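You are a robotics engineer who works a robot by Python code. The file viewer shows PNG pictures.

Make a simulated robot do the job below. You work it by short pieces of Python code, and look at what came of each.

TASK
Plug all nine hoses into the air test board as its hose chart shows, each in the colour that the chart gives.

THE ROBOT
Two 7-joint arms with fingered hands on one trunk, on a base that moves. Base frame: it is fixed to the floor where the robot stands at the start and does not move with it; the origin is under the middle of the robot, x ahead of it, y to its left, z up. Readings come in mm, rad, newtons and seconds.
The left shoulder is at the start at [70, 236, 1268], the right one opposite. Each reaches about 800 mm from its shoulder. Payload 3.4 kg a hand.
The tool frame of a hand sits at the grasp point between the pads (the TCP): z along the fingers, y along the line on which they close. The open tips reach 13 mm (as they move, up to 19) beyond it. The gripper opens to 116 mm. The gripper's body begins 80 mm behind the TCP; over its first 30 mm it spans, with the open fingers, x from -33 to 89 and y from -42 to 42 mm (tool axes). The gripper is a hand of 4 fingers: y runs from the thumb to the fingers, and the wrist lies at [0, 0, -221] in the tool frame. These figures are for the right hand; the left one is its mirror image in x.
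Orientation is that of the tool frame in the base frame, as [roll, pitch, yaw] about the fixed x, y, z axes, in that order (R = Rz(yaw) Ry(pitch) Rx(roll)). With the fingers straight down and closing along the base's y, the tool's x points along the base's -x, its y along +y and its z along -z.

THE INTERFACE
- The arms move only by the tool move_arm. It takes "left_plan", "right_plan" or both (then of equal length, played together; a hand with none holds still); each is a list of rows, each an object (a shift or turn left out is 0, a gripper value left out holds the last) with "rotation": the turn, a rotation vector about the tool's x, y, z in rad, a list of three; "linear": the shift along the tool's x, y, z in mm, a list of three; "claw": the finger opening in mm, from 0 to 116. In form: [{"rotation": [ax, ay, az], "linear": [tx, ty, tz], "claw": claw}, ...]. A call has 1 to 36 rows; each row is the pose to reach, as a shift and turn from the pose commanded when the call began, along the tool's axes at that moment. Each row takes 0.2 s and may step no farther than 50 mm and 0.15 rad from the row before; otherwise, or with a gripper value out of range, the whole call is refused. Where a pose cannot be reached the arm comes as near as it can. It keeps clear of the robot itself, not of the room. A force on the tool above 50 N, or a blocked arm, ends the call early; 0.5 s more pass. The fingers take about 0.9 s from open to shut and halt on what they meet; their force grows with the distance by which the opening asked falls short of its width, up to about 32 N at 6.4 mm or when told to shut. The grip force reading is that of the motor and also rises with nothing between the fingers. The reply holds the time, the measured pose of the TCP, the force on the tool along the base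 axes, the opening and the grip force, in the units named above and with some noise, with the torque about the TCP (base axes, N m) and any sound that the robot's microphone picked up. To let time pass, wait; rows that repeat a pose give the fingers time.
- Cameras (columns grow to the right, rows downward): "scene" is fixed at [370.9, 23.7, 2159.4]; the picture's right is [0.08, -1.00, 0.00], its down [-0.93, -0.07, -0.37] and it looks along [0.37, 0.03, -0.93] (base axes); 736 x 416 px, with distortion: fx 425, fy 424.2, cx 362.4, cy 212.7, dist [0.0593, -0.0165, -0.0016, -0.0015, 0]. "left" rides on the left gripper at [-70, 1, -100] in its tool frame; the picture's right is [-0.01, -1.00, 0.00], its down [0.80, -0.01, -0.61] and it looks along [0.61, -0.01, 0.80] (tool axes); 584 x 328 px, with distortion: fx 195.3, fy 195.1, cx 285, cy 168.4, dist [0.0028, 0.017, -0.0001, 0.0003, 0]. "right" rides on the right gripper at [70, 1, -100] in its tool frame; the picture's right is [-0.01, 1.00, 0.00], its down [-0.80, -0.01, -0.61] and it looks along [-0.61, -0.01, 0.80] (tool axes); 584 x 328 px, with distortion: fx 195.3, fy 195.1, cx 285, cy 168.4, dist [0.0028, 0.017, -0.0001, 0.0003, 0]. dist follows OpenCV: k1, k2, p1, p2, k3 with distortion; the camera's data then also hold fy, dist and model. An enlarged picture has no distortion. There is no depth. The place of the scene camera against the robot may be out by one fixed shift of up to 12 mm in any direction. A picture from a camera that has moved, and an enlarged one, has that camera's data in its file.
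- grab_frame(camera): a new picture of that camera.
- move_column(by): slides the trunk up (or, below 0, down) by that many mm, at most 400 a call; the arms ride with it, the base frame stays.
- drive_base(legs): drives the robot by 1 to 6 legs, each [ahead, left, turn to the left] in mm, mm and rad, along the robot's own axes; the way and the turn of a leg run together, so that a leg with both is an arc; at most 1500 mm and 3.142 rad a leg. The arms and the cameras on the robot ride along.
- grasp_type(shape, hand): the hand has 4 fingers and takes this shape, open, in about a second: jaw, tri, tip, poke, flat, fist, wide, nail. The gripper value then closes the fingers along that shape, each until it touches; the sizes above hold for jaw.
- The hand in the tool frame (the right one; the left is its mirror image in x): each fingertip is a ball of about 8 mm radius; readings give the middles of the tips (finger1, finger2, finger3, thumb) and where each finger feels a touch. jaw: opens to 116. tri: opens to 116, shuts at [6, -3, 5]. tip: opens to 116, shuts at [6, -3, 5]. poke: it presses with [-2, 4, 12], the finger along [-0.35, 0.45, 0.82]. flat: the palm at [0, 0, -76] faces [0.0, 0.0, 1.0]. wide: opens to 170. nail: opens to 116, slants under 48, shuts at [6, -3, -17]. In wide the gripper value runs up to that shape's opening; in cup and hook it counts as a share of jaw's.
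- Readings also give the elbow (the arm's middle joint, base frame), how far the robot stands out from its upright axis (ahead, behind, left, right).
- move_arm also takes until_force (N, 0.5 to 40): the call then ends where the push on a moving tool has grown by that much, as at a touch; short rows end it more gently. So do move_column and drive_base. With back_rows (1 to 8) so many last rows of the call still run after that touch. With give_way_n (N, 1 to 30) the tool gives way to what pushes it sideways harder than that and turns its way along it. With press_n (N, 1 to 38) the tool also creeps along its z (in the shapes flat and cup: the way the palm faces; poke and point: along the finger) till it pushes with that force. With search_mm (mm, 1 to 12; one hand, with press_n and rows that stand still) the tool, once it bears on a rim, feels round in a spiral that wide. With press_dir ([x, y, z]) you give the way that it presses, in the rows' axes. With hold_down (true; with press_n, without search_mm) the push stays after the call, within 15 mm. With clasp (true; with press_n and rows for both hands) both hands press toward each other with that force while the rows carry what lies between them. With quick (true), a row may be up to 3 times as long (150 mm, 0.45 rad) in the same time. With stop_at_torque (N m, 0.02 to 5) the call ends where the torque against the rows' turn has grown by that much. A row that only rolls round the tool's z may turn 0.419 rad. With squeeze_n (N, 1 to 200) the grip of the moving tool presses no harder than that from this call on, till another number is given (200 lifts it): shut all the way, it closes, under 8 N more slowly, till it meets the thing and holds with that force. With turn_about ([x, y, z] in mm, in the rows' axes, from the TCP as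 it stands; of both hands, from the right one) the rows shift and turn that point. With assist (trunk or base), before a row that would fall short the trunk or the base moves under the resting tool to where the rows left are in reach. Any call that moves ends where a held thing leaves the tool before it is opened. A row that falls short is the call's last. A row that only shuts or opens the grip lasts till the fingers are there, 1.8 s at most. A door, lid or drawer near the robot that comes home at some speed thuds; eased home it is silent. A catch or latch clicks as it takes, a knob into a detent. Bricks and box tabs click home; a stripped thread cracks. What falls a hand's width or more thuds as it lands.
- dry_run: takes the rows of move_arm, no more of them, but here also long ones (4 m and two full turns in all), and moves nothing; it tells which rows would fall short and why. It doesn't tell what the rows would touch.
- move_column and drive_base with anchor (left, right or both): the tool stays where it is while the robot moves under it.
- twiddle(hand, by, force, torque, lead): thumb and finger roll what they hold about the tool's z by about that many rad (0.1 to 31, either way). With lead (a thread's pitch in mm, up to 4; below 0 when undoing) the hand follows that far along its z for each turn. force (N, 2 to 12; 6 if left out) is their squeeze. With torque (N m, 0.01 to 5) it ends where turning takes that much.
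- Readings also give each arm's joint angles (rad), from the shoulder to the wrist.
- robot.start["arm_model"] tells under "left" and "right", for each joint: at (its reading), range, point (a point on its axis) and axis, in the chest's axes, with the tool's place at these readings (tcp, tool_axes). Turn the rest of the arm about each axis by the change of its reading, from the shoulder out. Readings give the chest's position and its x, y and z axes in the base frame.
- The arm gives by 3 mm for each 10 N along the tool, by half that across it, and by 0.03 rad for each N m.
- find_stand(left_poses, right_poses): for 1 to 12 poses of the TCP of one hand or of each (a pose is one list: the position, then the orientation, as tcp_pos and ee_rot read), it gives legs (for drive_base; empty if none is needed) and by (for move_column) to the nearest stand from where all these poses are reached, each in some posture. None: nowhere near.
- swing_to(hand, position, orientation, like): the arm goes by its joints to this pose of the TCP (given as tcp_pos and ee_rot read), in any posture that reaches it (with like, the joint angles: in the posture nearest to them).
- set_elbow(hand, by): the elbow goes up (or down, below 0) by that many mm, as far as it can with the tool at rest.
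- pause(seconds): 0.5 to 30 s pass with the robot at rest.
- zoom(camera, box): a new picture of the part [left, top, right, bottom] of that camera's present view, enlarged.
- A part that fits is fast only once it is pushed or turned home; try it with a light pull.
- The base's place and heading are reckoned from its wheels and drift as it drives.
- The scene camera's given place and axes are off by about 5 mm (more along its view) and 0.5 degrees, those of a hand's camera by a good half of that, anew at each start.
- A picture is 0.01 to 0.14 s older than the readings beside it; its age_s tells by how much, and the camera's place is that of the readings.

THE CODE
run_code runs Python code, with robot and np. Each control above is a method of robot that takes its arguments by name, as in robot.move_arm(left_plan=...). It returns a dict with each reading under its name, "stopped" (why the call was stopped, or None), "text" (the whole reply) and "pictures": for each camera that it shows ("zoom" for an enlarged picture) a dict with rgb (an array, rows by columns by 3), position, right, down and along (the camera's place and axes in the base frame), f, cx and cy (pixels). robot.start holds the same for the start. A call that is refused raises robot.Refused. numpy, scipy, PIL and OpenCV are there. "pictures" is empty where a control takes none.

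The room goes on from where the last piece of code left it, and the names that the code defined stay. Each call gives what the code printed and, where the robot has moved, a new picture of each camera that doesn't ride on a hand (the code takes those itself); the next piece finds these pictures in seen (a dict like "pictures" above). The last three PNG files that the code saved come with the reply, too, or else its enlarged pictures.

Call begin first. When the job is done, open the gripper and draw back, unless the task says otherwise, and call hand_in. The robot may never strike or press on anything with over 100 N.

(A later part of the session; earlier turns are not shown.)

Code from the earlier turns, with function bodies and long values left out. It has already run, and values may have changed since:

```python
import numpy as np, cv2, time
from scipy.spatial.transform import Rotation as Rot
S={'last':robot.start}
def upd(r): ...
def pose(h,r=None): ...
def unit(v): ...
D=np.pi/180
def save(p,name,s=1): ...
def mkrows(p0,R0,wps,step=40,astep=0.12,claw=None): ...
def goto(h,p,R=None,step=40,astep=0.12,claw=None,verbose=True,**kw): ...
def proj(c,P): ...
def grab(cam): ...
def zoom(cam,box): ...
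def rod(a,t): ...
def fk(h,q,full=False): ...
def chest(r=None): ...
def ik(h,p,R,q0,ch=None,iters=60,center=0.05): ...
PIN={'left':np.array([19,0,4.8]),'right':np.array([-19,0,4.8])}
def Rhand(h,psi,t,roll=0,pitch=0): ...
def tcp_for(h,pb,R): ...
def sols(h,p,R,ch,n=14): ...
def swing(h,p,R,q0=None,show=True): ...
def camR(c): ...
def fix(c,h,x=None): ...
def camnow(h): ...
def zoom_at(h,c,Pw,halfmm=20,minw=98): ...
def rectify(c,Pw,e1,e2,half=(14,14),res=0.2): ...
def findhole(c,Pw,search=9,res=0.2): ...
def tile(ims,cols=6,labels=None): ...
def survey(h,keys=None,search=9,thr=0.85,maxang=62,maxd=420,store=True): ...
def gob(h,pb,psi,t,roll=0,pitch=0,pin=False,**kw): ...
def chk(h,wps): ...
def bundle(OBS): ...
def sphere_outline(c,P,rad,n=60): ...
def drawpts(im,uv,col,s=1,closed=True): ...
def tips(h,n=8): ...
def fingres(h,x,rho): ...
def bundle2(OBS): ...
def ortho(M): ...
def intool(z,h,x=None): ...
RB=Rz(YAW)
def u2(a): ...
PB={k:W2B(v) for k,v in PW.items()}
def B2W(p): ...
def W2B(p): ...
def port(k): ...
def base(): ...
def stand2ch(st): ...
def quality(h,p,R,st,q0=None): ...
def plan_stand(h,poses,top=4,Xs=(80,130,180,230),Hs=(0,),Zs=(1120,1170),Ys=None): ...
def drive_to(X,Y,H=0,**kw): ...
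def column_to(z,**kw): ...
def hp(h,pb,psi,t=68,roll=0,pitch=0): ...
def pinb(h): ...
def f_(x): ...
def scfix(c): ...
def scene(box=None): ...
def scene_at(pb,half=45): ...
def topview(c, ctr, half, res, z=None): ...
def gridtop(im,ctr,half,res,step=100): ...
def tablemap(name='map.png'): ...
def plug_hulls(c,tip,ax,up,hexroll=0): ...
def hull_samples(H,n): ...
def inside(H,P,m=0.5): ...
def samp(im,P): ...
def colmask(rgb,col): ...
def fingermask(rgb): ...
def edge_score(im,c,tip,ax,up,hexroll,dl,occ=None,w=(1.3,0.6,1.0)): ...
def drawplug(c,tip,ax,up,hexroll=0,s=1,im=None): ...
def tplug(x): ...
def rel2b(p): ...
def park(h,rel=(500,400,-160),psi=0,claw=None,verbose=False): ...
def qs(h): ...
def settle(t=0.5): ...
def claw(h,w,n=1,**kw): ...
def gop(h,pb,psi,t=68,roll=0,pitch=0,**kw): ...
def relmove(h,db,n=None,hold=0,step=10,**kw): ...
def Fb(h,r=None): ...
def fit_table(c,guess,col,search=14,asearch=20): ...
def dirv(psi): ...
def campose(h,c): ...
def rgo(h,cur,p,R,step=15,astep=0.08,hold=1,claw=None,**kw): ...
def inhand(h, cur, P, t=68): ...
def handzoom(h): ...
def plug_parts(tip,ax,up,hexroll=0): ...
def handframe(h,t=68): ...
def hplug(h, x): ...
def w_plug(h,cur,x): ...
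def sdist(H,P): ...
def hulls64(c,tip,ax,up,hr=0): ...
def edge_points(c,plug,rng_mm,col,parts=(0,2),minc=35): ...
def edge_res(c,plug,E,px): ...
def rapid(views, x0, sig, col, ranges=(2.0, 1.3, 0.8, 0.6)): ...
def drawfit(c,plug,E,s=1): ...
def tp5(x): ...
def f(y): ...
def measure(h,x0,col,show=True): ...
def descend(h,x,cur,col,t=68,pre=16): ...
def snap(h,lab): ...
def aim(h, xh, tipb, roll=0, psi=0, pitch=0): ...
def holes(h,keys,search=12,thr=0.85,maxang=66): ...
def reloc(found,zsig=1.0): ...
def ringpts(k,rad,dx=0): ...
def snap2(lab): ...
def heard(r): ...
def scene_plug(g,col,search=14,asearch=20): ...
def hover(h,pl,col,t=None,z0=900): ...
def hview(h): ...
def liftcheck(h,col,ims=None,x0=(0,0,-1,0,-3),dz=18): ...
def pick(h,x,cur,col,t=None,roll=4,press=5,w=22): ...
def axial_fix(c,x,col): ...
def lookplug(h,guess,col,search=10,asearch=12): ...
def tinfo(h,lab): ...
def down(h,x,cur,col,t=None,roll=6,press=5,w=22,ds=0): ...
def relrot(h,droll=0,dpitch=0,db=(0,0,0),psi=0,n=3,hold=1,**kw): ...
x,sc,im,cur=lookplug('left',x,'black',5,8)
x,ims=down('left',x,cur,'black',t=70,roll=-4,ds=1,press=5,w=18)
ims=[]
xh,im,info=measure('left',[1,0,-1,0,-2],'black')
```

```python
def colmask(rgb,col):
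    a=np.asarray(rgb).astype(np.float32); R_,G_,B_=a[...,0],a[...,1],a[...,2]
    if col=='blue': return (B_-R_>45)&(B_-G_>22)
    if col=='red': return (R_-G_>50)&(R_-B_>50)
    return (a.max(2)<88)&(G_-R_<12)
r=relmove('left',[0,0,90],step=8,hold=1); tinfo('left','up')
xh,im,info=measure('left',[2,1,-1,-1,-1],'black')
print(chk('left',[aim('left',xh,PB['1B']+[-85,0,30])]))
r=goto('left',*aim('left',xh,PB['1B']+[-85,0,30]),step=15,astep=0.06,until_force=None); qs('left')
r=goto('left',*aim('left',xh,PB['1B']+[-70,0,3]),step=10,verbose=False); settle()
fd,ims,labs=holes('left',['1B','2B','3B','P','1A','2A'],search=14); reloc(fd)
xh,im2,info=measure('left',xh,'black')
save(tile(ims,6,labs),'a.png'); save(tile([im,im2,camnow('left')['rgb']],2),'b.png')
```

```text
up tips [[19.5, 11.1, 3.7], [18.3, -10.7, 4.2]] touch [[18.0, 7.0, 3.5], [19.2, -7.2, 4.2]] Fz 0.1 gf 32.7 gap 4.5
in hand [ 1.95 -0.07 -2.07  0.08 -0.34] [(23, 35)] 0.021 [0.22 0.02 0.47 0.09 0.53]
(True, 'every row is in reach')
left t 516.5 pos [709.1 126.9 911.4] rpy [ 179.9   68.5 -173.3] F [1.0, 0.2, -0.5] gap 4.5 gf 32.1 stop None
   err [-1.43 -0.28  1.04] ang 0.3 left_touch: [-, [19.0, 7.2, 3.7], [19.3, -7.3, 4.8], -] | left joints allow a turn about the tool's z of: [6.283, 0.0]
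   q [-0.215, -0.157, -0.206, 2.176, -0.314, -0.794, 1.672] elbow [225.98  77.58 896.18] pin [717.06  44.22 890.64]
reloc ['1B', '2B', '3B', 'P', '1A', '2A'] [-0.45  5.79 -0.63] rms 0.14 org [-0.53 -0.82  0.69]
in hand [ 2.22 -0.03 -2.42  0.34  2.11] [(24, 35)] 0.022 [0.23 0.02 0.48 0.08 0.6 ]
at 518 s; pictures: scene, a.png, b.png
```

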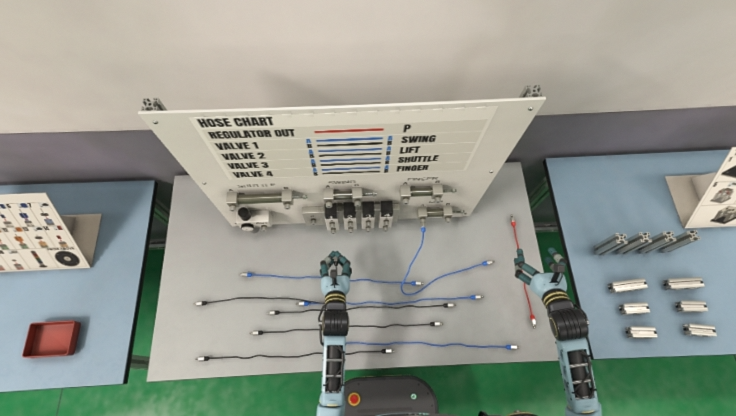

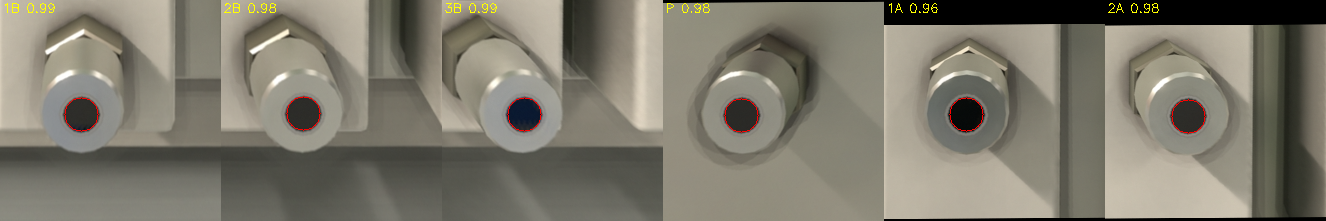

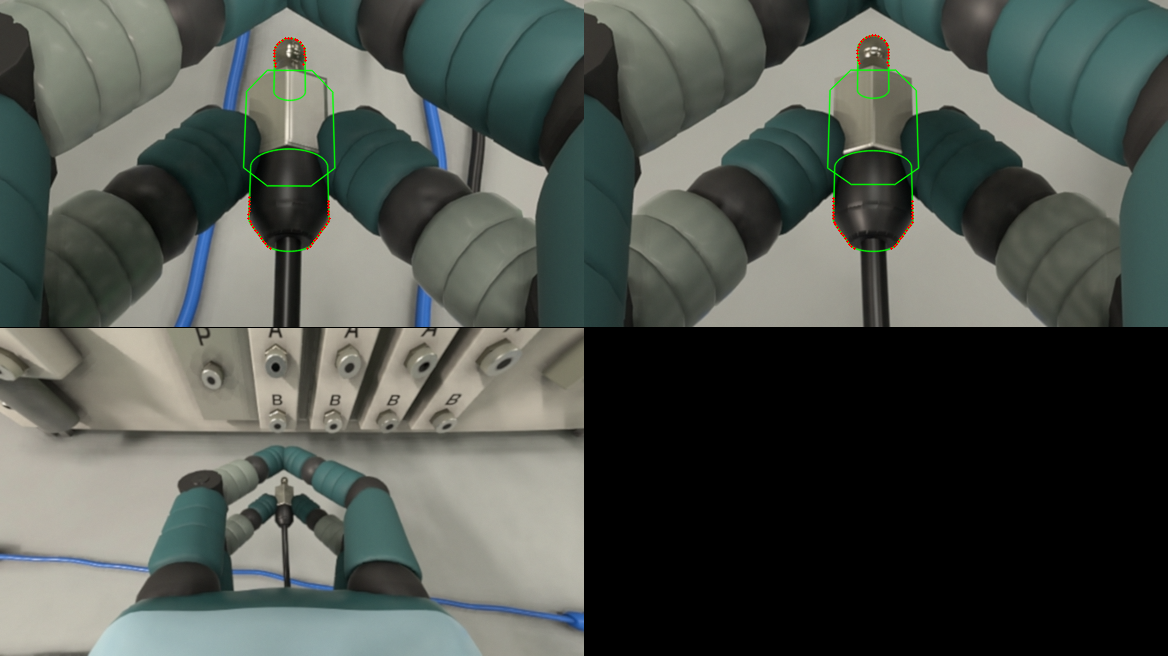

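```python
lib13=r'''
ZB=-0.7
def findhole2(c,Pw,search=3.0,res=0.15):
    e1=RB@np.array([0,-1.,0]); e2=np.array([0,0,-1.]); half=search+7
    im=rectify(c,Pw,e1,e2,(half,half),res); g=im.astype(np.float32).mean(2); ok=(~fingermask(im))&(im.max(2)>0)
    ok=cv2.erode(ok.astype(np.uint8),np.ones((5,5),np.uint8)).astype(np.float32)
    n=int(5.2/res); yy,xx=np.mgrid[-n:n+1,-n:n+1]; rr=np.hypot(xx,yy)*res
    T=np.clip((rr-3.5)/0.8+0.5,0,1).astype(np.float32); M=(rr<=5.0).astype(np.float32)
    F=lambda a,k:cv2.filter2D(a,-1,k)
    N0=F(ok,M)+1e-6; sg=F(g*ok,M); sgg=F(g*g*ok,M); st=F(ok,T*M); stt=F(ok,T*T*M); sgt=F(g*ok,T*M)
    sc=(sgt-sg*st/N0)/np.sqrt((np.maximum(sgg-sg*sg/N0,0)+N0*16)*np.maximum(stt-st*st/N0,1))*(N0>0.55*M.sum())
    N=g.shape[0]//2; k=int(search/res); sub=sc[N-k:N+k+1,N-k:N+k+1]
    j,i=np.unravel_index(np.argmax(sub),sub.shape); j+=N-k; i+=N-k
    return np.array(Pw)+e1*(i-N)*res+e2*(j-N)*res,float(sc[j,i])
def near(h,k,xh,cur,roll=0,d=3.5):
    r=rgo(h,cur,*aim(h,xh,PB[k]+[-14,0,ZB],roll),step=8,hold=0,until_force=4)
    if r['stopped']: print('STOP on the way',r['stopped'],Fb(h)); return None
    r=relmove(h,[14-d,0,0],step=2,hold=2,until_force=3)
    if r['stopped']: print('STOP near',Fb(h)); return None
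    return align(h,k,xh,d)
def align(h,k,xh,d=3.5,zb=None):
    zb=ZB if zb is None else zb
    z=fix(zoom(h,[225,125,345,192.4]),h); cur=campose(h,z); pw=w_plug(h,cur,np.r_[xh,30])
    exp=pw[0]+RB@np.array([d,0,-zb])
    Q,s=findhole2(z,exp); o=z['position']; v=unit(Q-o); w=exp-o; e=RB.T@(v*(w@v)-w)
    a=np.linspace(0,2*np.pi,40); im=drawplug(z,*pw)
    drawpts(im,proj(z,Q+3.5*(np.outer(np.cos(a),RB[:,1])+np.outer(np.sin(a),[0,0,1]))),(255,0,0))
    print('hole score %.2f'%s,'offset',e,' by readings',W2B(pw[0])-PB[k])
    if s>0.7:
        vb=RB.T@v; side=unit(np.cross([1,0,0],vb)); lat=side*(e@side); rest=e-lat
        mv=lat+0.6*rest
        if np.linalg.norm(mv[1:])>0.25: relmove(h,[0,mv[1],mv[2]],hold=1)
    return im[:,140:444]
def push(h,ims=None,fmax=22,free=13):
    p0=pinb(h)
    r=relmove(h,[free,0,0],step=0.7,until_force=4); dd=pinb(h)-p0; print('in',dd,Fb(h),bool(r['stopped']),heard(r))
    if ims is not None: ims.append(hview(h))
    if dd[0]<7: return False
    for i in range(9):
        if any('snap' in l or 'click' in l for l in heard(r)): return True
        r=relmove(h,[2,0,0],step=0.5,hold=1); t=r.get(h+'_touch') or [None]*4; print('  push',pinb(h)-p0,Fb(h),t[1:3],heard(r))
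        if any('snap' in l or 'click' in l for l in heard(r)): return True
        if Fb(h)[0]<-fmax or np.hypot(*Fb(h)[1:])>9 or r['stopped']: break
    return False
def release(h,ims=None,w=24,back=(-14,0,16),pull=3):
    f=Fb(h)[0]
    r=relmove(h,[min(f/1.7,0),0,0],step=1,hold=1); p0=pinb(h)
    for i in range(4):
        if Fb(h)[0]>pull: break
        r=relmove(h,[-1.2,0,0],step=0.6,hold=2)
    print('pull test F',Fb(h),'moved',pinb(h)-p0,heard(r))
    r=relmove(h,[1.5,0,0],step=0.75)
    r=claw(h,w,squeeze_n=200)
    r=relmove(h,back,step=3,hold=1,until_force=4); print('back',Fb(h),r['stopped'],heard(r))
    if ims is not None: ims.append(zoom(h,[225,105,345,172.4])['rgb'][:,140:444])
'''
open('lib13.py','w').write(lib13); exec(lib13)
cur=campose('left',list(fd.values())[0][0])
im=near('left','1B',xh,cur); ims=[im]
ok=push('left',ims); print(ok); ims.append(hview('left'))
save(tile(ims,4),'a.png')
```

```text
hole score 0.88 offset [ 0.36 -0.    0.26]  by readings [-5.25  1.27 -1.97]
in [ 9.49 -1.2  -0.19] [-0.07  0.21 -1.6 ] True []
  push [ 9.8  -1.14 -0.09] [-4.13 -0.79 -1.2 ] [[18.9, 7.5, 4.4], [18.9, -7.2, 4.1]] []
  push [10.88 -0.36 -0.89] [-5.74  0.01 -0.7 ] [[18.6, 6.8, 4.5], [18.6, -7.1, 4.0]] []
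  push [10.38 -1.32 -0.58] [-8.94 -0.59  0.3 ] [[18.3, 7.8, 4.1], [18.9, -7.2, 3.3]] []
  push [11.26 -1.53  0.62] [-11.39   0.02  -1.4 ] [[18.9, 7.0, 4.3], [18.6, -7.0, 3.6]] []
  push [11.73 -1.49  0.43] [-13.04   1.33  -0.5 ] [[19.2, 7.1, 3.9], [18.7, -7.1, 4.3]] []
  push [12.76 -0.51  0.03] [-16.27   1.24  -1.4 ] [[19.0, 6.3, 3.6], [19.1, -7.1, 4.0]] []
  push [16.56 -1.59 -0.97] [-12.4    0.75  -2.7 ] [[19.0, 7.0, 3.6], [18.5, -6.6, 4.0]] ['heard: snap']
True
at 535 s; pictures: scene, a.png
```

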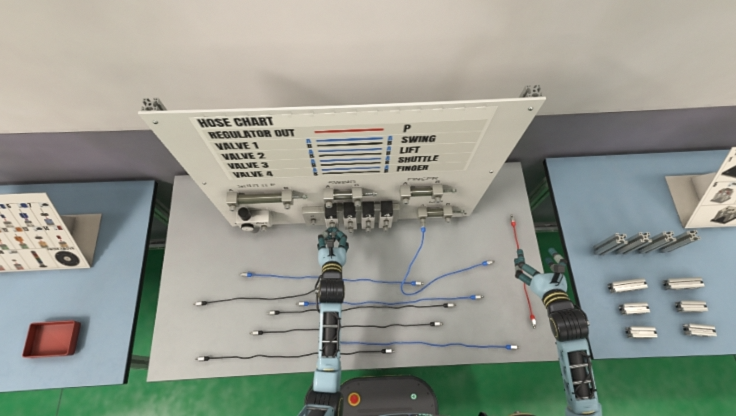

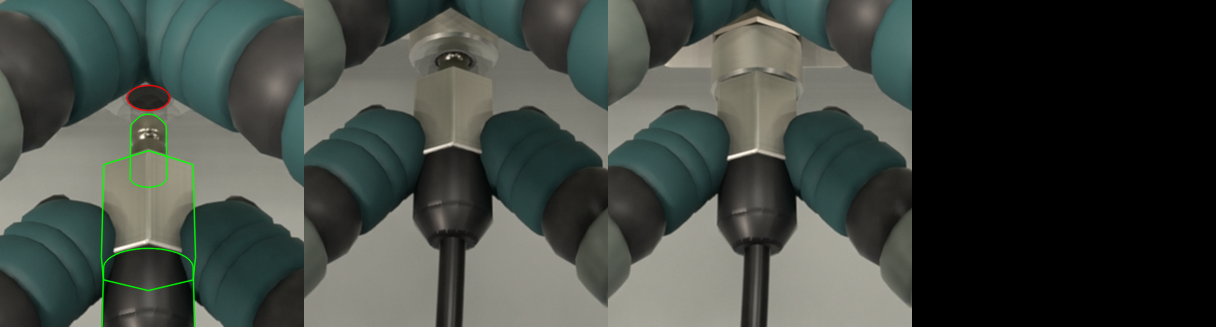

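```python
ims=[]; release('left',ims)
r=relmove('left',[-50,0,90],step=15,until_force=4); print(r['stopped'])
park('left'); qs('left')
save(tile(ims,4),'a.png'); tablemap();
```

```text
pull test F [ 5.46  0.12 -0.8 ] moved [-0.26  0.03 -0.01] []
back [-0.2  -0.78  0.6 ] None []
None
   q [0.012, 0.236, 0.574, 2.29, 0.627, -1.367, 1.319] elbow [282.39 199.73 902.31] pin [680.63 286.41 984.78]
at 549 s; pictures: scene, a.png, map.png
```

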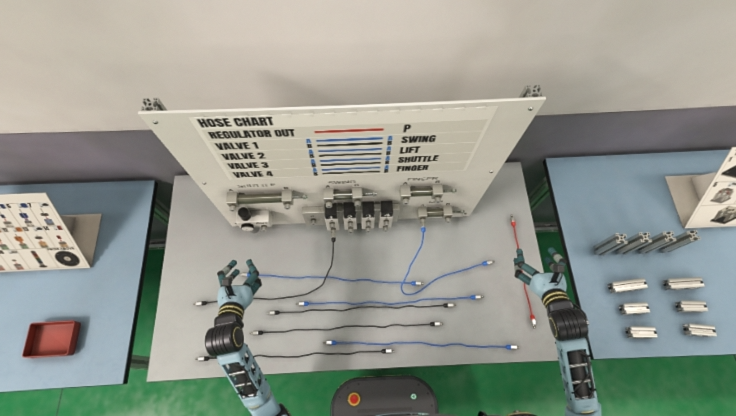

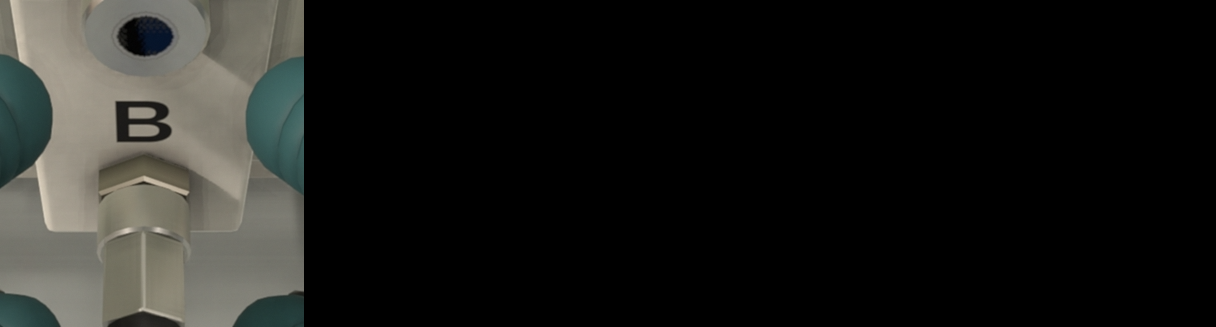

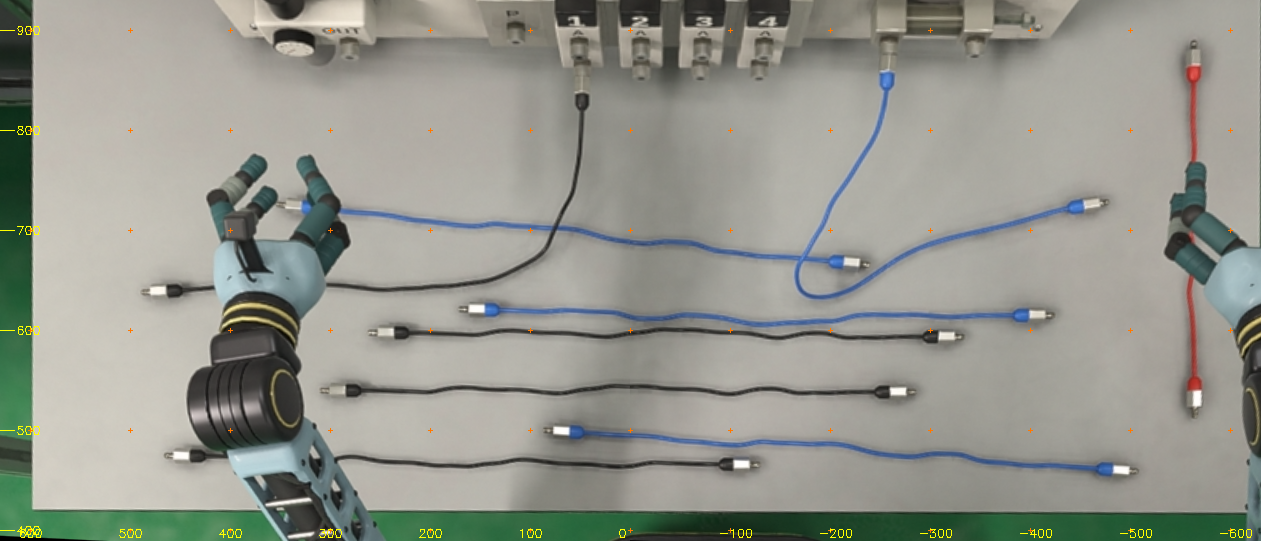

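```python
lib14=r'''
def grasp(h,x,cur,col,t=70,sg=-1,ds=1.5,w=18):
    x,ims=down(h,x,cur,col,t=t,roll=4*sg,ds=ds,press=5,w=w)
    r=claw(h,0,n=2,squeeze_n=8); tinfo(h,'sq8'); ims.append(hview(h))
    r=relmove(h,[0,0,5],step=0.5,hold=2); tinfo(h,'up'); ims.append(hview(h))
    r=relrot(h,-8*sg,psi=x[2])
    for k in range(6):
        r=relmove(h,[0,0,-1.7 if k<3 else -1.2],step=0.45,hold=2)
        if k>=3 and Fb(h)[2]>9: break
    tinfo(h,'down %d'%k); ims.append(hview(h))
    r=claw(h,0,n=2,squeeze_n=14)
    r=relmove(h,[0,0,10],step=1,hold=2); tinfo(h,'up14')
    for sq in (22,32):
        r=claw(h,0,n=2,squeeze_n=sq); settle(1)
    tinfo(h,32); ims.append(hview(h))
    t_=S['last'].get(h+'_touch'); ok=bool(t_ and t_[1] and t_[2] and abs(t_[1][1]-t_[2][1])>11.5)
    return ok,x,ims
def stand_for(h,poses,**kw):
    o=plan_stand(h,poses,top=1,**kw)[0]; print('stand',np.round(o[2]),'score %.2f'%o[1]); return o[2]
def tuck(h,z=-130): park(h,(470,380,z))
'''
open('lib14.py','w').write(lib14); exec(lib14)
pl,im0=scene_plug((597,240,90),'black')
st=stand_for('right',[hp('right',(pl[0],pl[1],788),pl[2],70),hp('right',(pl[0],pl[1],900),pl[2],70)],Xs=(130,180))
tuck('left',-90); qs('left')
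drive_to(st[0],st[1]); column_to(st[3])
x,im,cur=hover('right',pl,'black',70)
ok,x,ims=grasp('right',x,cur,'black'); print(ok)
save(tile([im[:,140:444]]+ims,3),'a.png')
```

```text
scene plug [597.26 240.06  89.83] 0.64
stand [ 180.  200.    0. 1170.] score 0.60
   q [0.14, 0.326, 0.583, 2.452, 0.649, -1.639, 1.489] elbow [315.68 224.07 915.81] pin [ 651.12  265.01 1057.68]
base [ 181.67  199.46   -0.05 1164.5 ] None 
   q [0.23, 0.466, -0.574, 1.714, 1.639, -1.061, 0.3] elbow [ 331.31 -146.25  923.71] pin [597.66 217.09 830.51]
   axial fix -1.4 (106)
look [596.42 245.26  89.9 ] 0.36
   axial fix -1.3 (114)
look2 [597.35 244.83  90.63] 0.38
down z=788.0 tips [[-19.3, 17.1, 4.3], [-18.7, -17.6, 4.0]] touch [None, [-23.1, -18.2, 12.7]] Fz 5.1 gf 0.0 gap 18.5
sq8 tips [[-18.6, 12.1, 4.9], [-18.5, -13.5, 4.7]] touch [[-20.6, 6.3, 5.4], [-21.0, -10.7, 7.2]] Fz 4.9 gf 7.8 gap 3.9
up tips [[-18.4, 11.6, 3.3], [-20.2, -13.6, 3.9]] touch [[-20.4, 6.6, 5.3], [-19.6, -8.0, 4.6]] Fz -0.8 gf 8.1 gap 3.7
down 3 tips [[-18.4, 11.6, 3.3], [-20.2, -13.6, 3.9]] touch [[-20.1, 6.4, 5.0], [-19.2, -8.5, 4.3]] Fz 9.5 gf 7.9 gap 3.7
up14 tips [[-18.8, 7.4, 4.4], [-18.7, -10.1, 3.9]] touch [[-21.8, 2.5, 5.2], [-21.6, -6.1, 4.9]] Fz 3.9 gf 14.1 gap 0.1
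32 tips [[-19.1, 4.2, 2.2], [-19.6, -5.1, 2.9]] touch [None, None] Fz 8.8 gf 31.5 gap 0.7
False
at 586 s; pictures: scene, a.png
```

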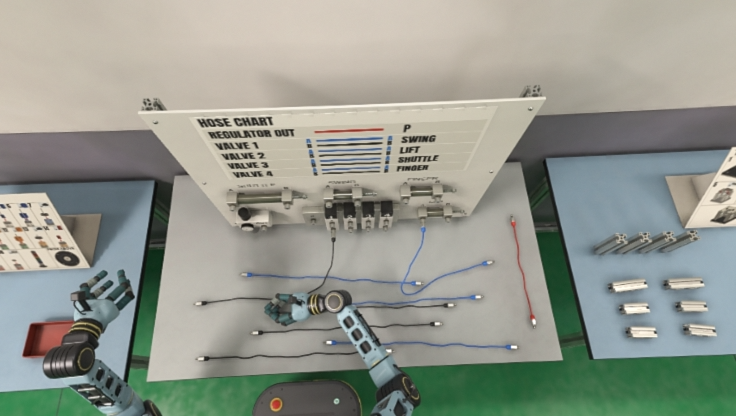

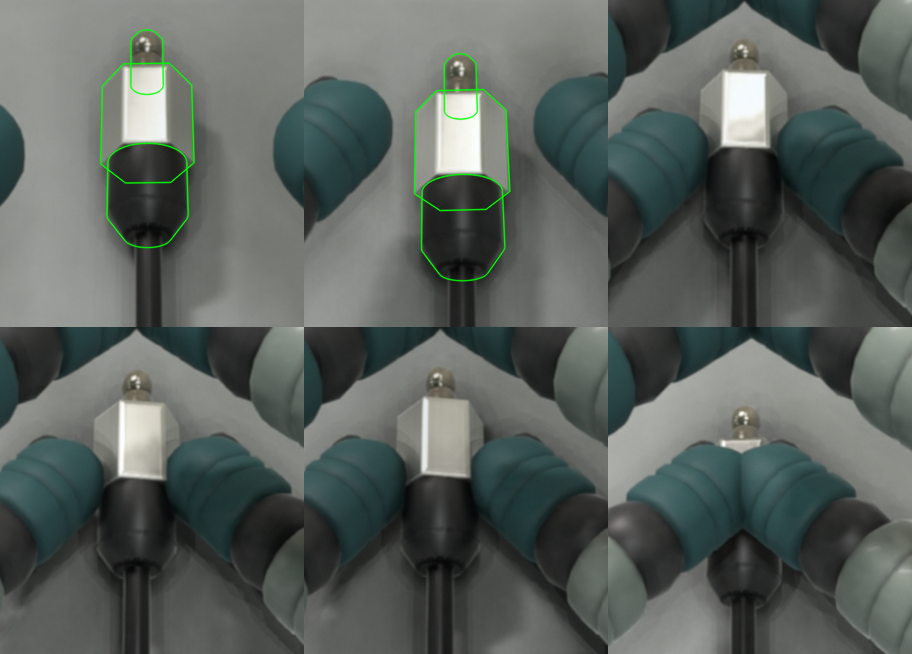

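```python
def tavg(h,n=4):
    T=[]
    for i in range(n):
        t=settle().get(h+'_touch')
        if t and t[1] and t[2]: T.append([t[1],t[2]])
    if not T: return None
    T=np.mean(T,0); return np.array([abs(T[0,0]),abs(T[1,0]),abs(T[0,1]-T[1,1]),(T[0,2]+T[1,2])/2])
def reopen(h,x,col):
    r=claw(h,24,squeeze_n=200); r=relmove(h,[0,0,8],step=4); settle()
    x,sc,im,cur=lookplug(h,x,col,6,10); print(x); return x,cur
h='right'; x,cur=reopen(h,x,'black')
x,ims=down(h,x,cur,'black',t=70,roll=-4,ds=1.5,press=5,w=18); ims=[]
r=claw(h,0,n=2,squeeze_n=8); tinfo(h,'sq8')
r=relmove(h,[0,0,5],step=0.5,hold=2); tinfo(h,'up'); print(tavg(h)); ims.append(hview(h))
r=relrot(h,8,psi=x[2])
r=claw(h,0,n=2,squeeze_n=5); ims.append(hview(h))
for k in range(6):
    r=relmove(h,[0,0,-1.7 if k<3 else -1.2],step=0.45,hold=2); tinfo(h,k); ims.append(hview(h))
    if Fb(h)[2]>12: break
save(tile(ims,4),'a.png')
```

```text
axial fix -2.8 (93)
[594.38 243.64  90.03]
look2 [594.92 244.86  90.18] 0.41
down z=787.3 tips [[-18.3, 17.6, 5.0], [-19.2, -16.7, 5.0]] touch [None, [-24.3, -19.3, 13.4]] Fz 2.0 gf 0.1 gap 18.2
sq8 tips [[-18.8, 11.4, 5.9], [-19.1, -13.9, 5.6]] touch [[-20.8, 7.4, 6.1], [-19.8, -8.9, 4.9]] Fz 2.3 gf 7.9 gap 3.9
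up tips [[-18.8, 11.4, 5.9], [-19.1, -13.9, 5.6]] touch [[-20.2, 7.2, 4.7], [-19.6, -6.9, 5.5]] Fz 0.8 gf 8.0 gap 3.7
[20.02 19.75 14.65  4.78]
0 tips [[-18.4, 9.6, 3.6], [-19.1, -10.2, 3.2]] touch [[-21.6, 4.3, 5.3], [-21.1, -5.5, 5.7]] Fz 8.4 gf 4.5 gap 3.5
1 tips [[-18.4, 10.0, 3.7], [-18.7, -12.2, 4.1]] touch [[-21.8, 5.0, 5.6], [-21.1, -7.2, 4.6]] Fz 10.5 gf 4.9 gap 3.5
2 tips [[-18.4, 10.0, 3.7], [-18.7, -12.2, 4.1]] touch [[-20.8, 6.3, 4.4], [-21.0, -7.3, 4.6]] Fz 12.8 gf 5.0 gap 3.6
at 608 s; pictures: scene, a.png
```

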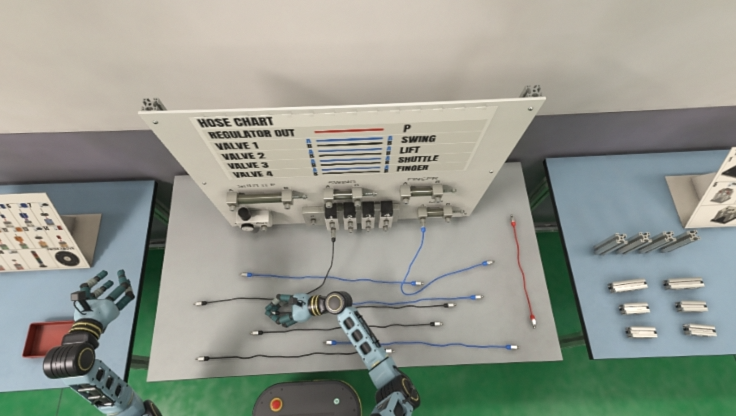

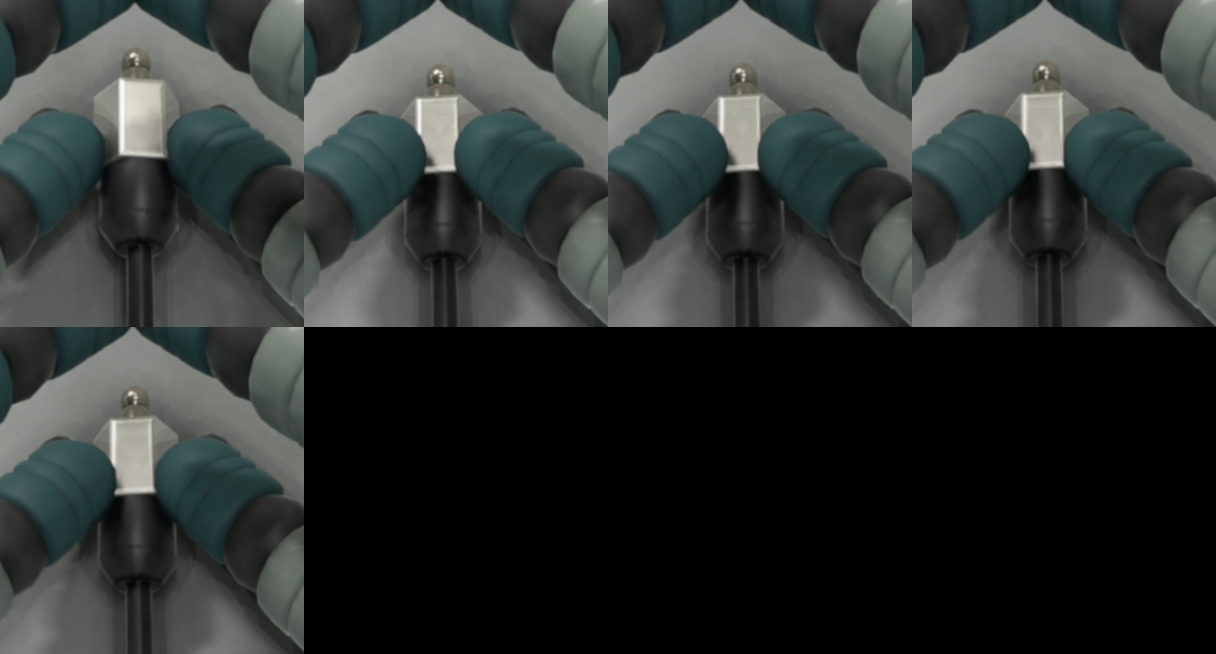

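```python
def rollcycle(h,x,sg,ims,big=14,sq=8):
    r=claw(h,0,n=2,squeeze_n=sq); tinfo(h,'sq')
    f=max(Fb(h)[2],1.0)
    r=relrot(h,-4*sg,db=(0,0,2.6+0.38*f),psi=x[2],n=9,hold=1); tinfo(h,'up'); ims.append(hview(h))
    r=relrot(h,-(big-4)*sg,psi=x[2],n=4,hold=1); tinfo(h,'tilt'); ims.append(hview(h))
    r=relmove(h,[0,0,-3],step=0.5,hold=1); tinfo(h,'set'); ims.append(hview(h))
    for k in range(3):
        r=relrot(h,3*sg,db=(0,0,-1.5 if Fb(h)[2]<12 else -0.4),psi=x[2],n=3,hold=1); tinfo(h,k); ims.append(hview(h))
x,cur=reopen(h,x,'black')
x,ims=down(h,x,cur,'black',t=73,roll=-4,ds=1.5,press=5,w=18); ims=[]
rollcycle(h,x,-1,ims)
print(tavg(h))
save(tile(ims,3),'a.png')
```

```text
[595.77 245.43  90.46]
look2 [595.11 243.13  90.75] 0.39
down z=787.2 tips [[-19.3, 16.6, 3.8], [-19.4, -17.4, 4.7]] touch [None, [-24.4, -17.9, 13.5]] Fz 4.2 gf 0.0 gap 17.8
sq tips [[-18.7, 13.2, 4.1], [-18.9, -14.6, 4.1]] touch [[-20.2, 7.0, 5.1], [-21.5, -11.4, 6.6]] Fz 4.5 gf 8.1 gap 4.8
up tips [[-18.7, 13.2, 4.1], [-19.6, -12.9, 4.7]] touch [[-19.7, 6.4, 3.5], [-19.0, -7.3, 4.2]] Fz 0.0 gf 8.5 gap 4.9
tilt tips [[-18.7, 13.2, 4.1], [-19.6, -12.9, 4.7]] touch [[-20.2, 6.7, 4.1], [-18.9, -6.6, 4.0]] Fz 0.3 gf 7.8 gap 4.9
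set tips [[-18.7, 13.2, 4.1], [-19.6, -12.9, 4.7]] touch [[-20.4, 7.3, 4.3], [-19.4, -7.1, 3.9]] Fz 4.2 gf 7.8 gap 4.9
0 tips [[-19.6, 12.2, 3.8], [-19.4, -10.7, 4.0]] touch [[-20.6, 8.8, 6.0], [-18.6, -7.7, 4.2]] Fz 4.5 gf 7.9 gap 4.8
1 tips [[-19.1, 11.2, 3.7], [-19.4, -10.7, 4.0]] touch [[-19.9, 7.5, 5.0], [-18.0, -7.7, 4.5]] Fz 7.0 gf 7.9 gap 4.8
2 tips [[-19.1, 11.2, 3.7], [-19.4, -10.7, 4.0]] touch [[-21.5, 7.7, 5.0], [-19.2, -9.6, 4.6]] Fz 8.6 gf 8.4 gap 4.8
[21.   18.77 16.88  5.62]
at 631 s; pictures: scene, a.png
```

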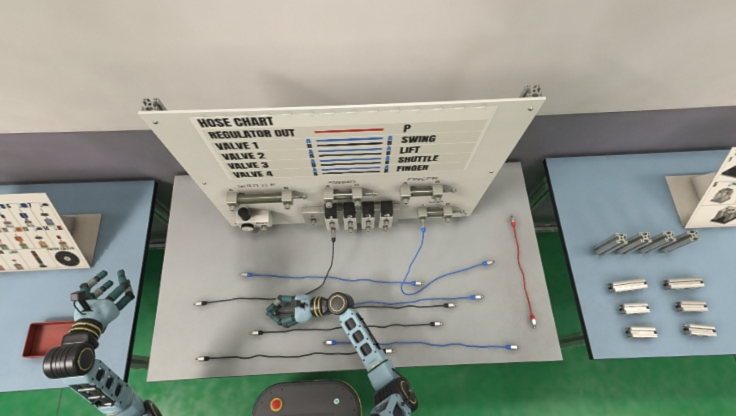

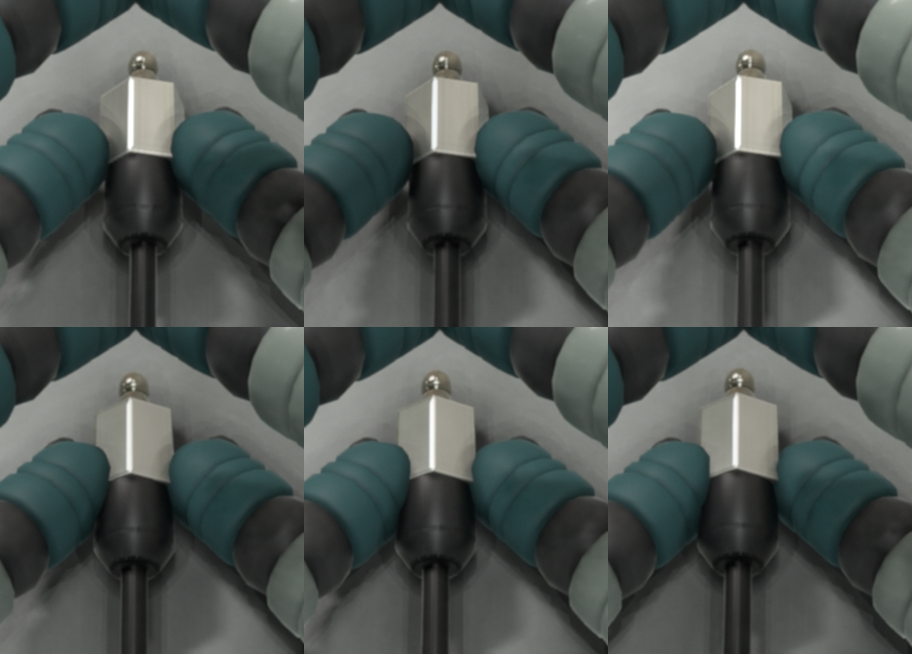

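```python
def firm(h,col,ims,dz=80,x0=(1.5,0,-1.5,0,-4)):
    r=claw(h,0,n=2,squeeze_n=14)
    r=relmove(h,[0,0,9],step=1,hold=1); tinfo(h,'up14')
    for sq in (22,32):
        r=claw(h,0,n=2,squeeze_n=sq)
    T=tavg(h,3); print('touch',T); ims.append(hview(h))
    if T is None or T[2]<11.5: return None
    r=relmove(h,[0,0,dz],step=6,hold=2,until_force=4)
    if r['stopped']: print('lift stopped',r['stopped'],Fb(h))
    xh,im,info=measure(h,np.array(x0,float),col); ims.append(im[:,140:444])
    return xh
ims=[]; xh=firm(h,'black',ims); save(tile(ims,3),'a.png')
```

```text
up14 tips [[-19.1, 11.2, 3.7], [-18.8, -10.7, 3.5]] touch [[-19.5, 5.0, 3.4], [-18.3, -8.4, 3.2]] Fz -0.3 gf 13.6 gap 3.9
touch [19.13 19.   13.5   3.38]
in hand [ 2.09  1.58 -1.84 -0.18 -2.63] [(22, 28)] 0.042 [0.38 0.03 0.83 0.09 0.86]
at 641 s; pictures: scene, a.png
```

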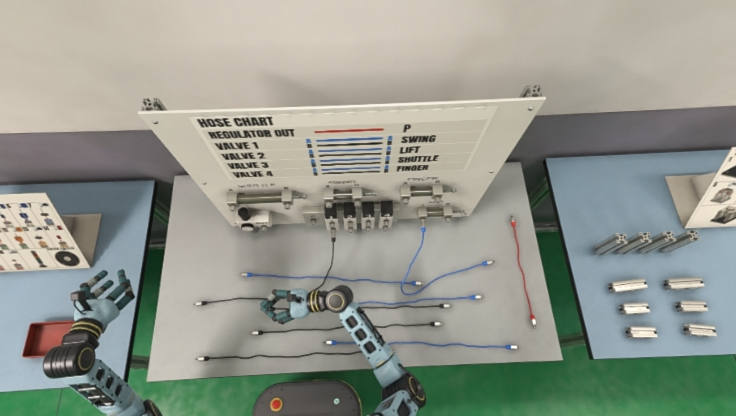

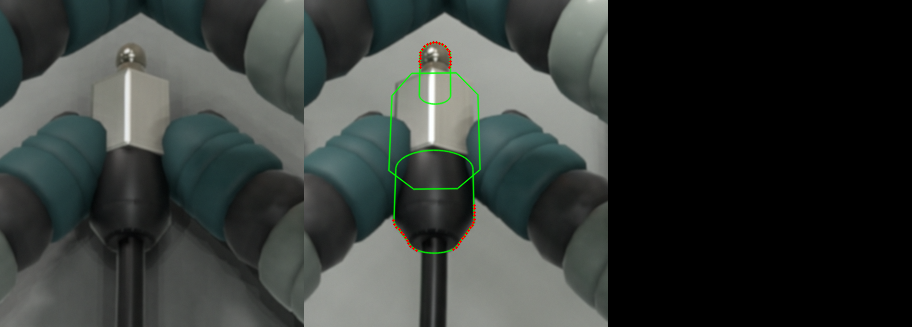

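```python
def held(h):
    t=S['last'].get(h+'_touch'); return bool(t and t[1] and t[2])
def mv(h,pb,psi,t=70,step=15,astep=0.06,**kw):
    ok,txt=chk(h,[hp(h,pb,psi,t)])
    if not ok: raise Exception(txt)
    r=gop(h,pb,psi,t,step=step,astep=astep,verbose=False,**kw)
    if r['stopped'] or heard(r): print('!!',r['stopped'],heard(r),pinb(h),Fb(h))
    if r['stopped']: raise Exception('stopped')
    return r
mv(h,(600,180,1080),70); column_to(1425); mv(h,(620,130,1420),45); qs(h); print(held(h))
drive_to(100,-20); qs(h)
mv(h,(650,-440,1420),0); qs(h); settle(3); print(held(h))
tablemap();
```

```text
q [0.74, 0.698, -0.271, 2.499, 1.061, -1.351, 1.979] elbow [ 414.45 -205.76 1281.51] pin [ 619.44  128.08 1420.91]
True
base [ 100.64  -21.47    0.24 1422.2 ] None right_touch: [-, [-19.2, 4.9, 2.9], [-19.9, -8.6, 3.4], -]
   q [0.735, 0.698, -0.269, 2.499, 1.059, -1.347, 1.983] elbow [ 335.06 -430.43 1278.51] pin [ 538.39  -94.56 1422.11]
   q [0.344, 0.908, 0.368, 2.094, 0.887, -1.297, 1.782] elbow [ 249.44 -478.34 1281.01] pin [ 648.96 -441.33 1418.31]
True
at 664 s; pictures: scene, map.png
```

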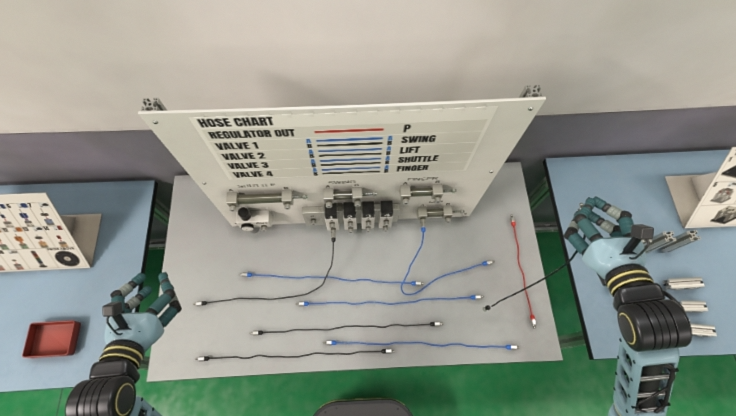

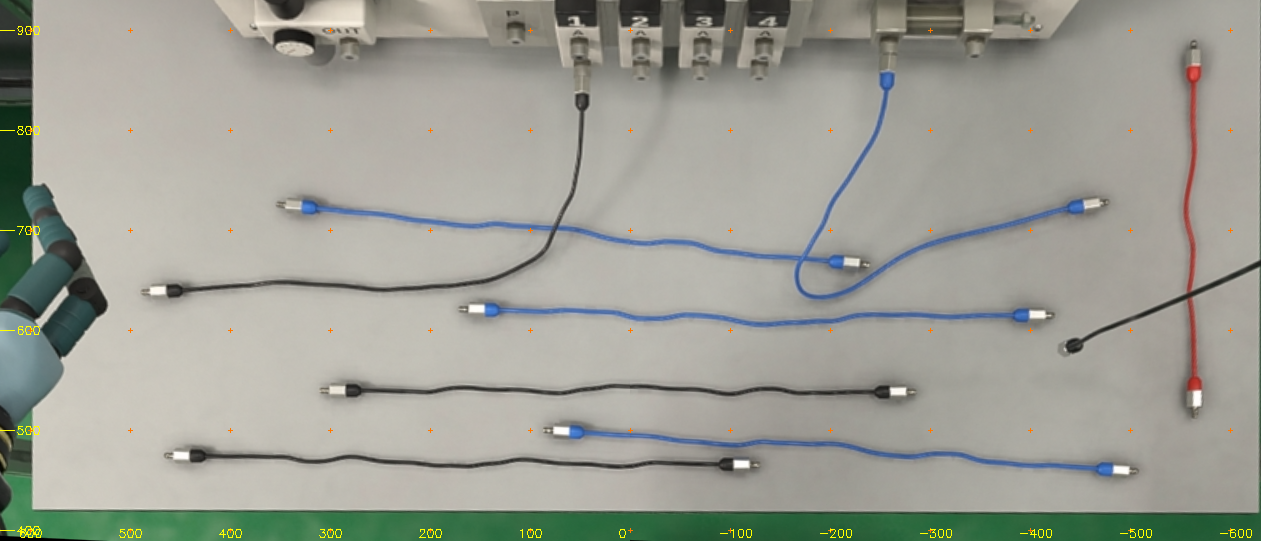

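```python
def stage(h,k,xh,col,keys,roll=0,d=70,dz=3,up=40):
    wp=aim(h,xh,PB[k]+[-d-12,0,up],roll)
    ok,txt=chk(h,[wp,aim(h,xh,PB[k]+[-d,0,dz],roll),aim(h,xh,PB[k]+[22,0,0],roll)])
    if not ok: raise Exception(txt)
    r=goto(h,*wp,step=15,astep=0.06,verbose=False)
    r=goto(h,*aim(h,xh,PB[k]+[-d,0,dz],roll),step=8,verbose=False,until_force=5)
    if r['stopped']: raise Exception('stopped '+str(Fb(h)))
    settle(); qs(h)
    fd,ims,labs=holes(h,keys,search=14); reloc(fd)
    xh2,im,info=measure(h,xh,col)
    cur=campose(h,camnow(h))
    if fd: cur=campose(h,list(fd.values())[0][0])
    return xh2,cur,im,info,fd
r=relmove(h,[0,0,-102],step=8); settle(1)
r=relmove(h,[0,70,-25],step=8)
mv(h,(660,-250,1210),0)
drive_to(140,90); column_to(1170); qs(h)
xh,cur,im,info,fd=stage(h,'2B',xh,'black',['2B','3B','4B','P','1A','2A','3A'])
save(tile([im,camnow(h)['rgb']],2),'a.png'); tablemap();
```

```text
base [ 135.4    87.65    0.24 1421.9 ] None right_touch: [-, [-19.4, 5.3, 2.8], [-19.2, -7.8, 2.7], -]
   q [0.0, 0.326, -0.161, 2.231, -0.051, -0.988, 1.958] elbow [ 236.45 -230.    913.91] pin [ 699.65 -134.45  956.71]
   q [0.051, 0.007, -0.401, 1.81, -0.571, -0.735, 2.176] elbow [ 246.82 -134.44  897.91] pin [733.48 -15.17 862.99]
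reloc ['2B', '3B', '4B', 'P', '1A', '2A', '3A'] [-0.41  7.41 -0.04] rms 0.38 org [-1.86  6.48  0.66]
in hand [ 1.9   1.44 -1.23 -0.62  4.02] [(26, 31)] 0.012 [0.27 0.02 0.61 0.08 0.83]
at 693 s; pictures: scene, a.png, map.png
```

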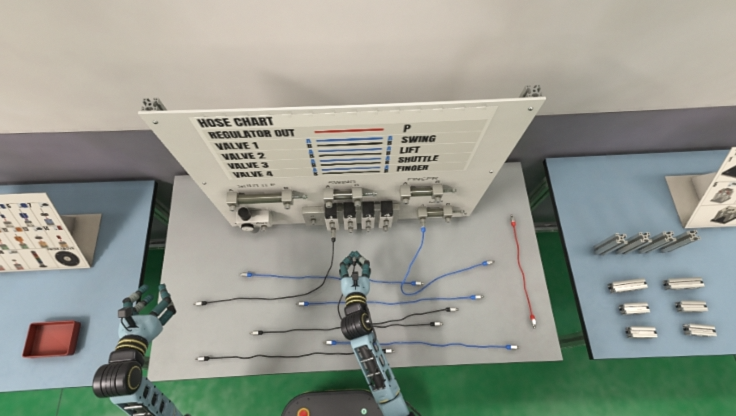

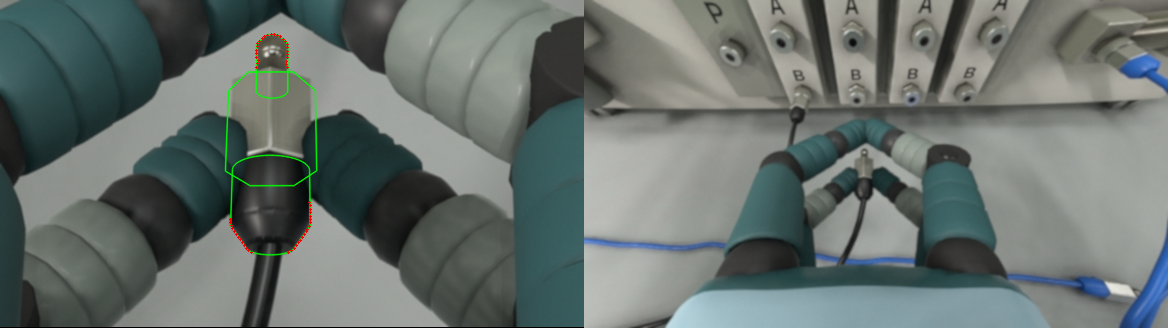

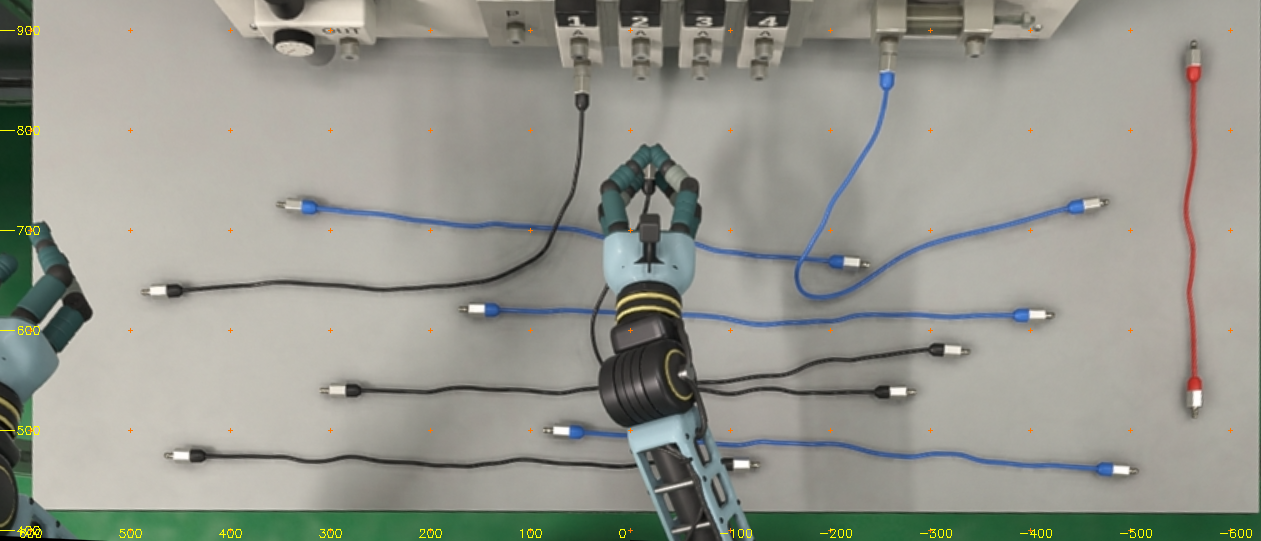

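```python
def insert(h,k,xh,cur,roll=0,rel=True,back=(-14,0,16)):
    im=near(h,k,xh,cur,roll); 
    if im is None: return False,[hview(h)]
    ims=[im]; ok=push(h,ims); ims.append(hview(h)); print('snap' if ok else 'NO SNAP')
    if ok and rel: release(h,ims,back=back)
    return ok,ims
ok,ims=insert(h,'2B',xh,cur,roll=8)
if ok: r=relmove(h,[-50,0,90],step=15,until_force=4); print(r['stopped'])
save(tile(ims,4),'a.png')
```

```text
hole score 0.95 offset [-0.15  0.11 -0.08]  by readings [-4.61  0.58 -0.41]
in [ 8.79 -0.1  -1.09] [-1.24  0.56 -1.1 ] True []
  push [ 9.05 -0.14 -0.68] [-4.35  0.65 -0.1 ] [[-19.1, 4.9, 3.0], [-18.8, -7.5, 3.4]] []
  push [10.75 -0.14 -0.97] [-6.18  0.57 -0.8 ] [[-18.6, 5.4, 3.5], [-19.2, -7.8, 3.1]] []
  push [11.01  0.33 -0.67] [-8.1  -0.29 -0.7 ] [[-18.4, 4.6, 2.7], [-19.5, -8.6, 3.5]] []
  push [14.44 -0.72  0.54] [-11.62   0.55  -0.7 ] [[-18.8, 4.8, 2.5], [-19.0, -8.4, 2.6]] []
  push [13.05 -0.26 -1.05] [-14.41  -0.01  -1.8 ] [[-19.2, 5.2, 2.6], [-18.9, -8.4, 2.6]] []
  push [13.56  0.19 -0.54] [-17.43   0.07  -1.9 ] [[-19.3, 5.9, 3.2], [-19.0, -8.2, 3.4]] []
  push [17.33 -0.69 -0.65] [-14.85   0.55  -2.9 ] [[-18.9, 5.6, 3.0], [-18.7, -7.8, 2.5]] ['heard: snap']
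snap
pull test F [ 3.65  0.15 -1.6 ] moved [0. 0. 0.] []
back [ 0.33 -0.55  0.  ] None []
None
at 720 s; pictures: scene, a.png
```

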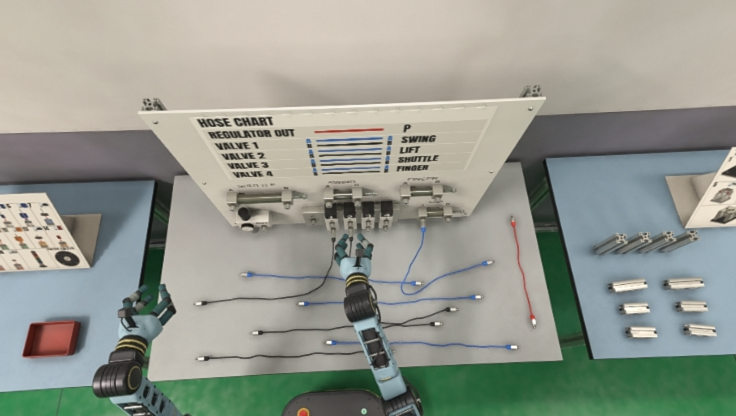

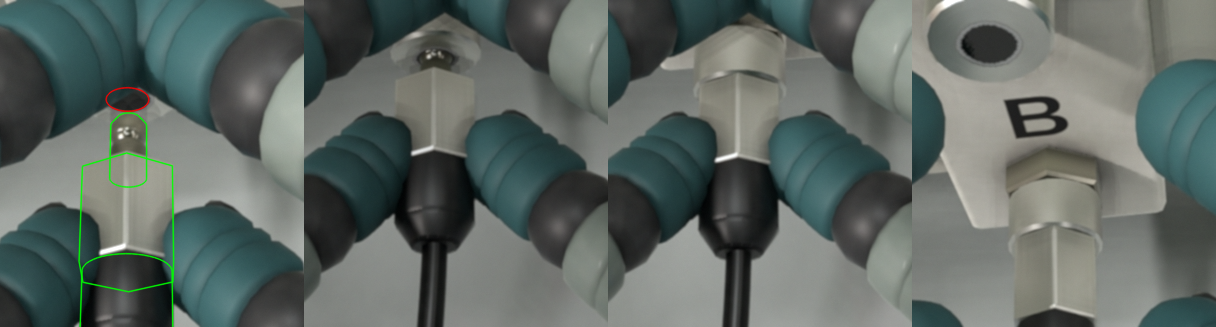

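```python
park('right'); qs('right'); tablemap();
```

```text
q [-0.143, 0.463, 0.543, 2.295, 0.723, -1.211, 1.513] elbow [ 202.27 -289.71  929.94] pin [ 634.16 -317.68  992.38]
at 723 s; pictures: scene, map.png
```

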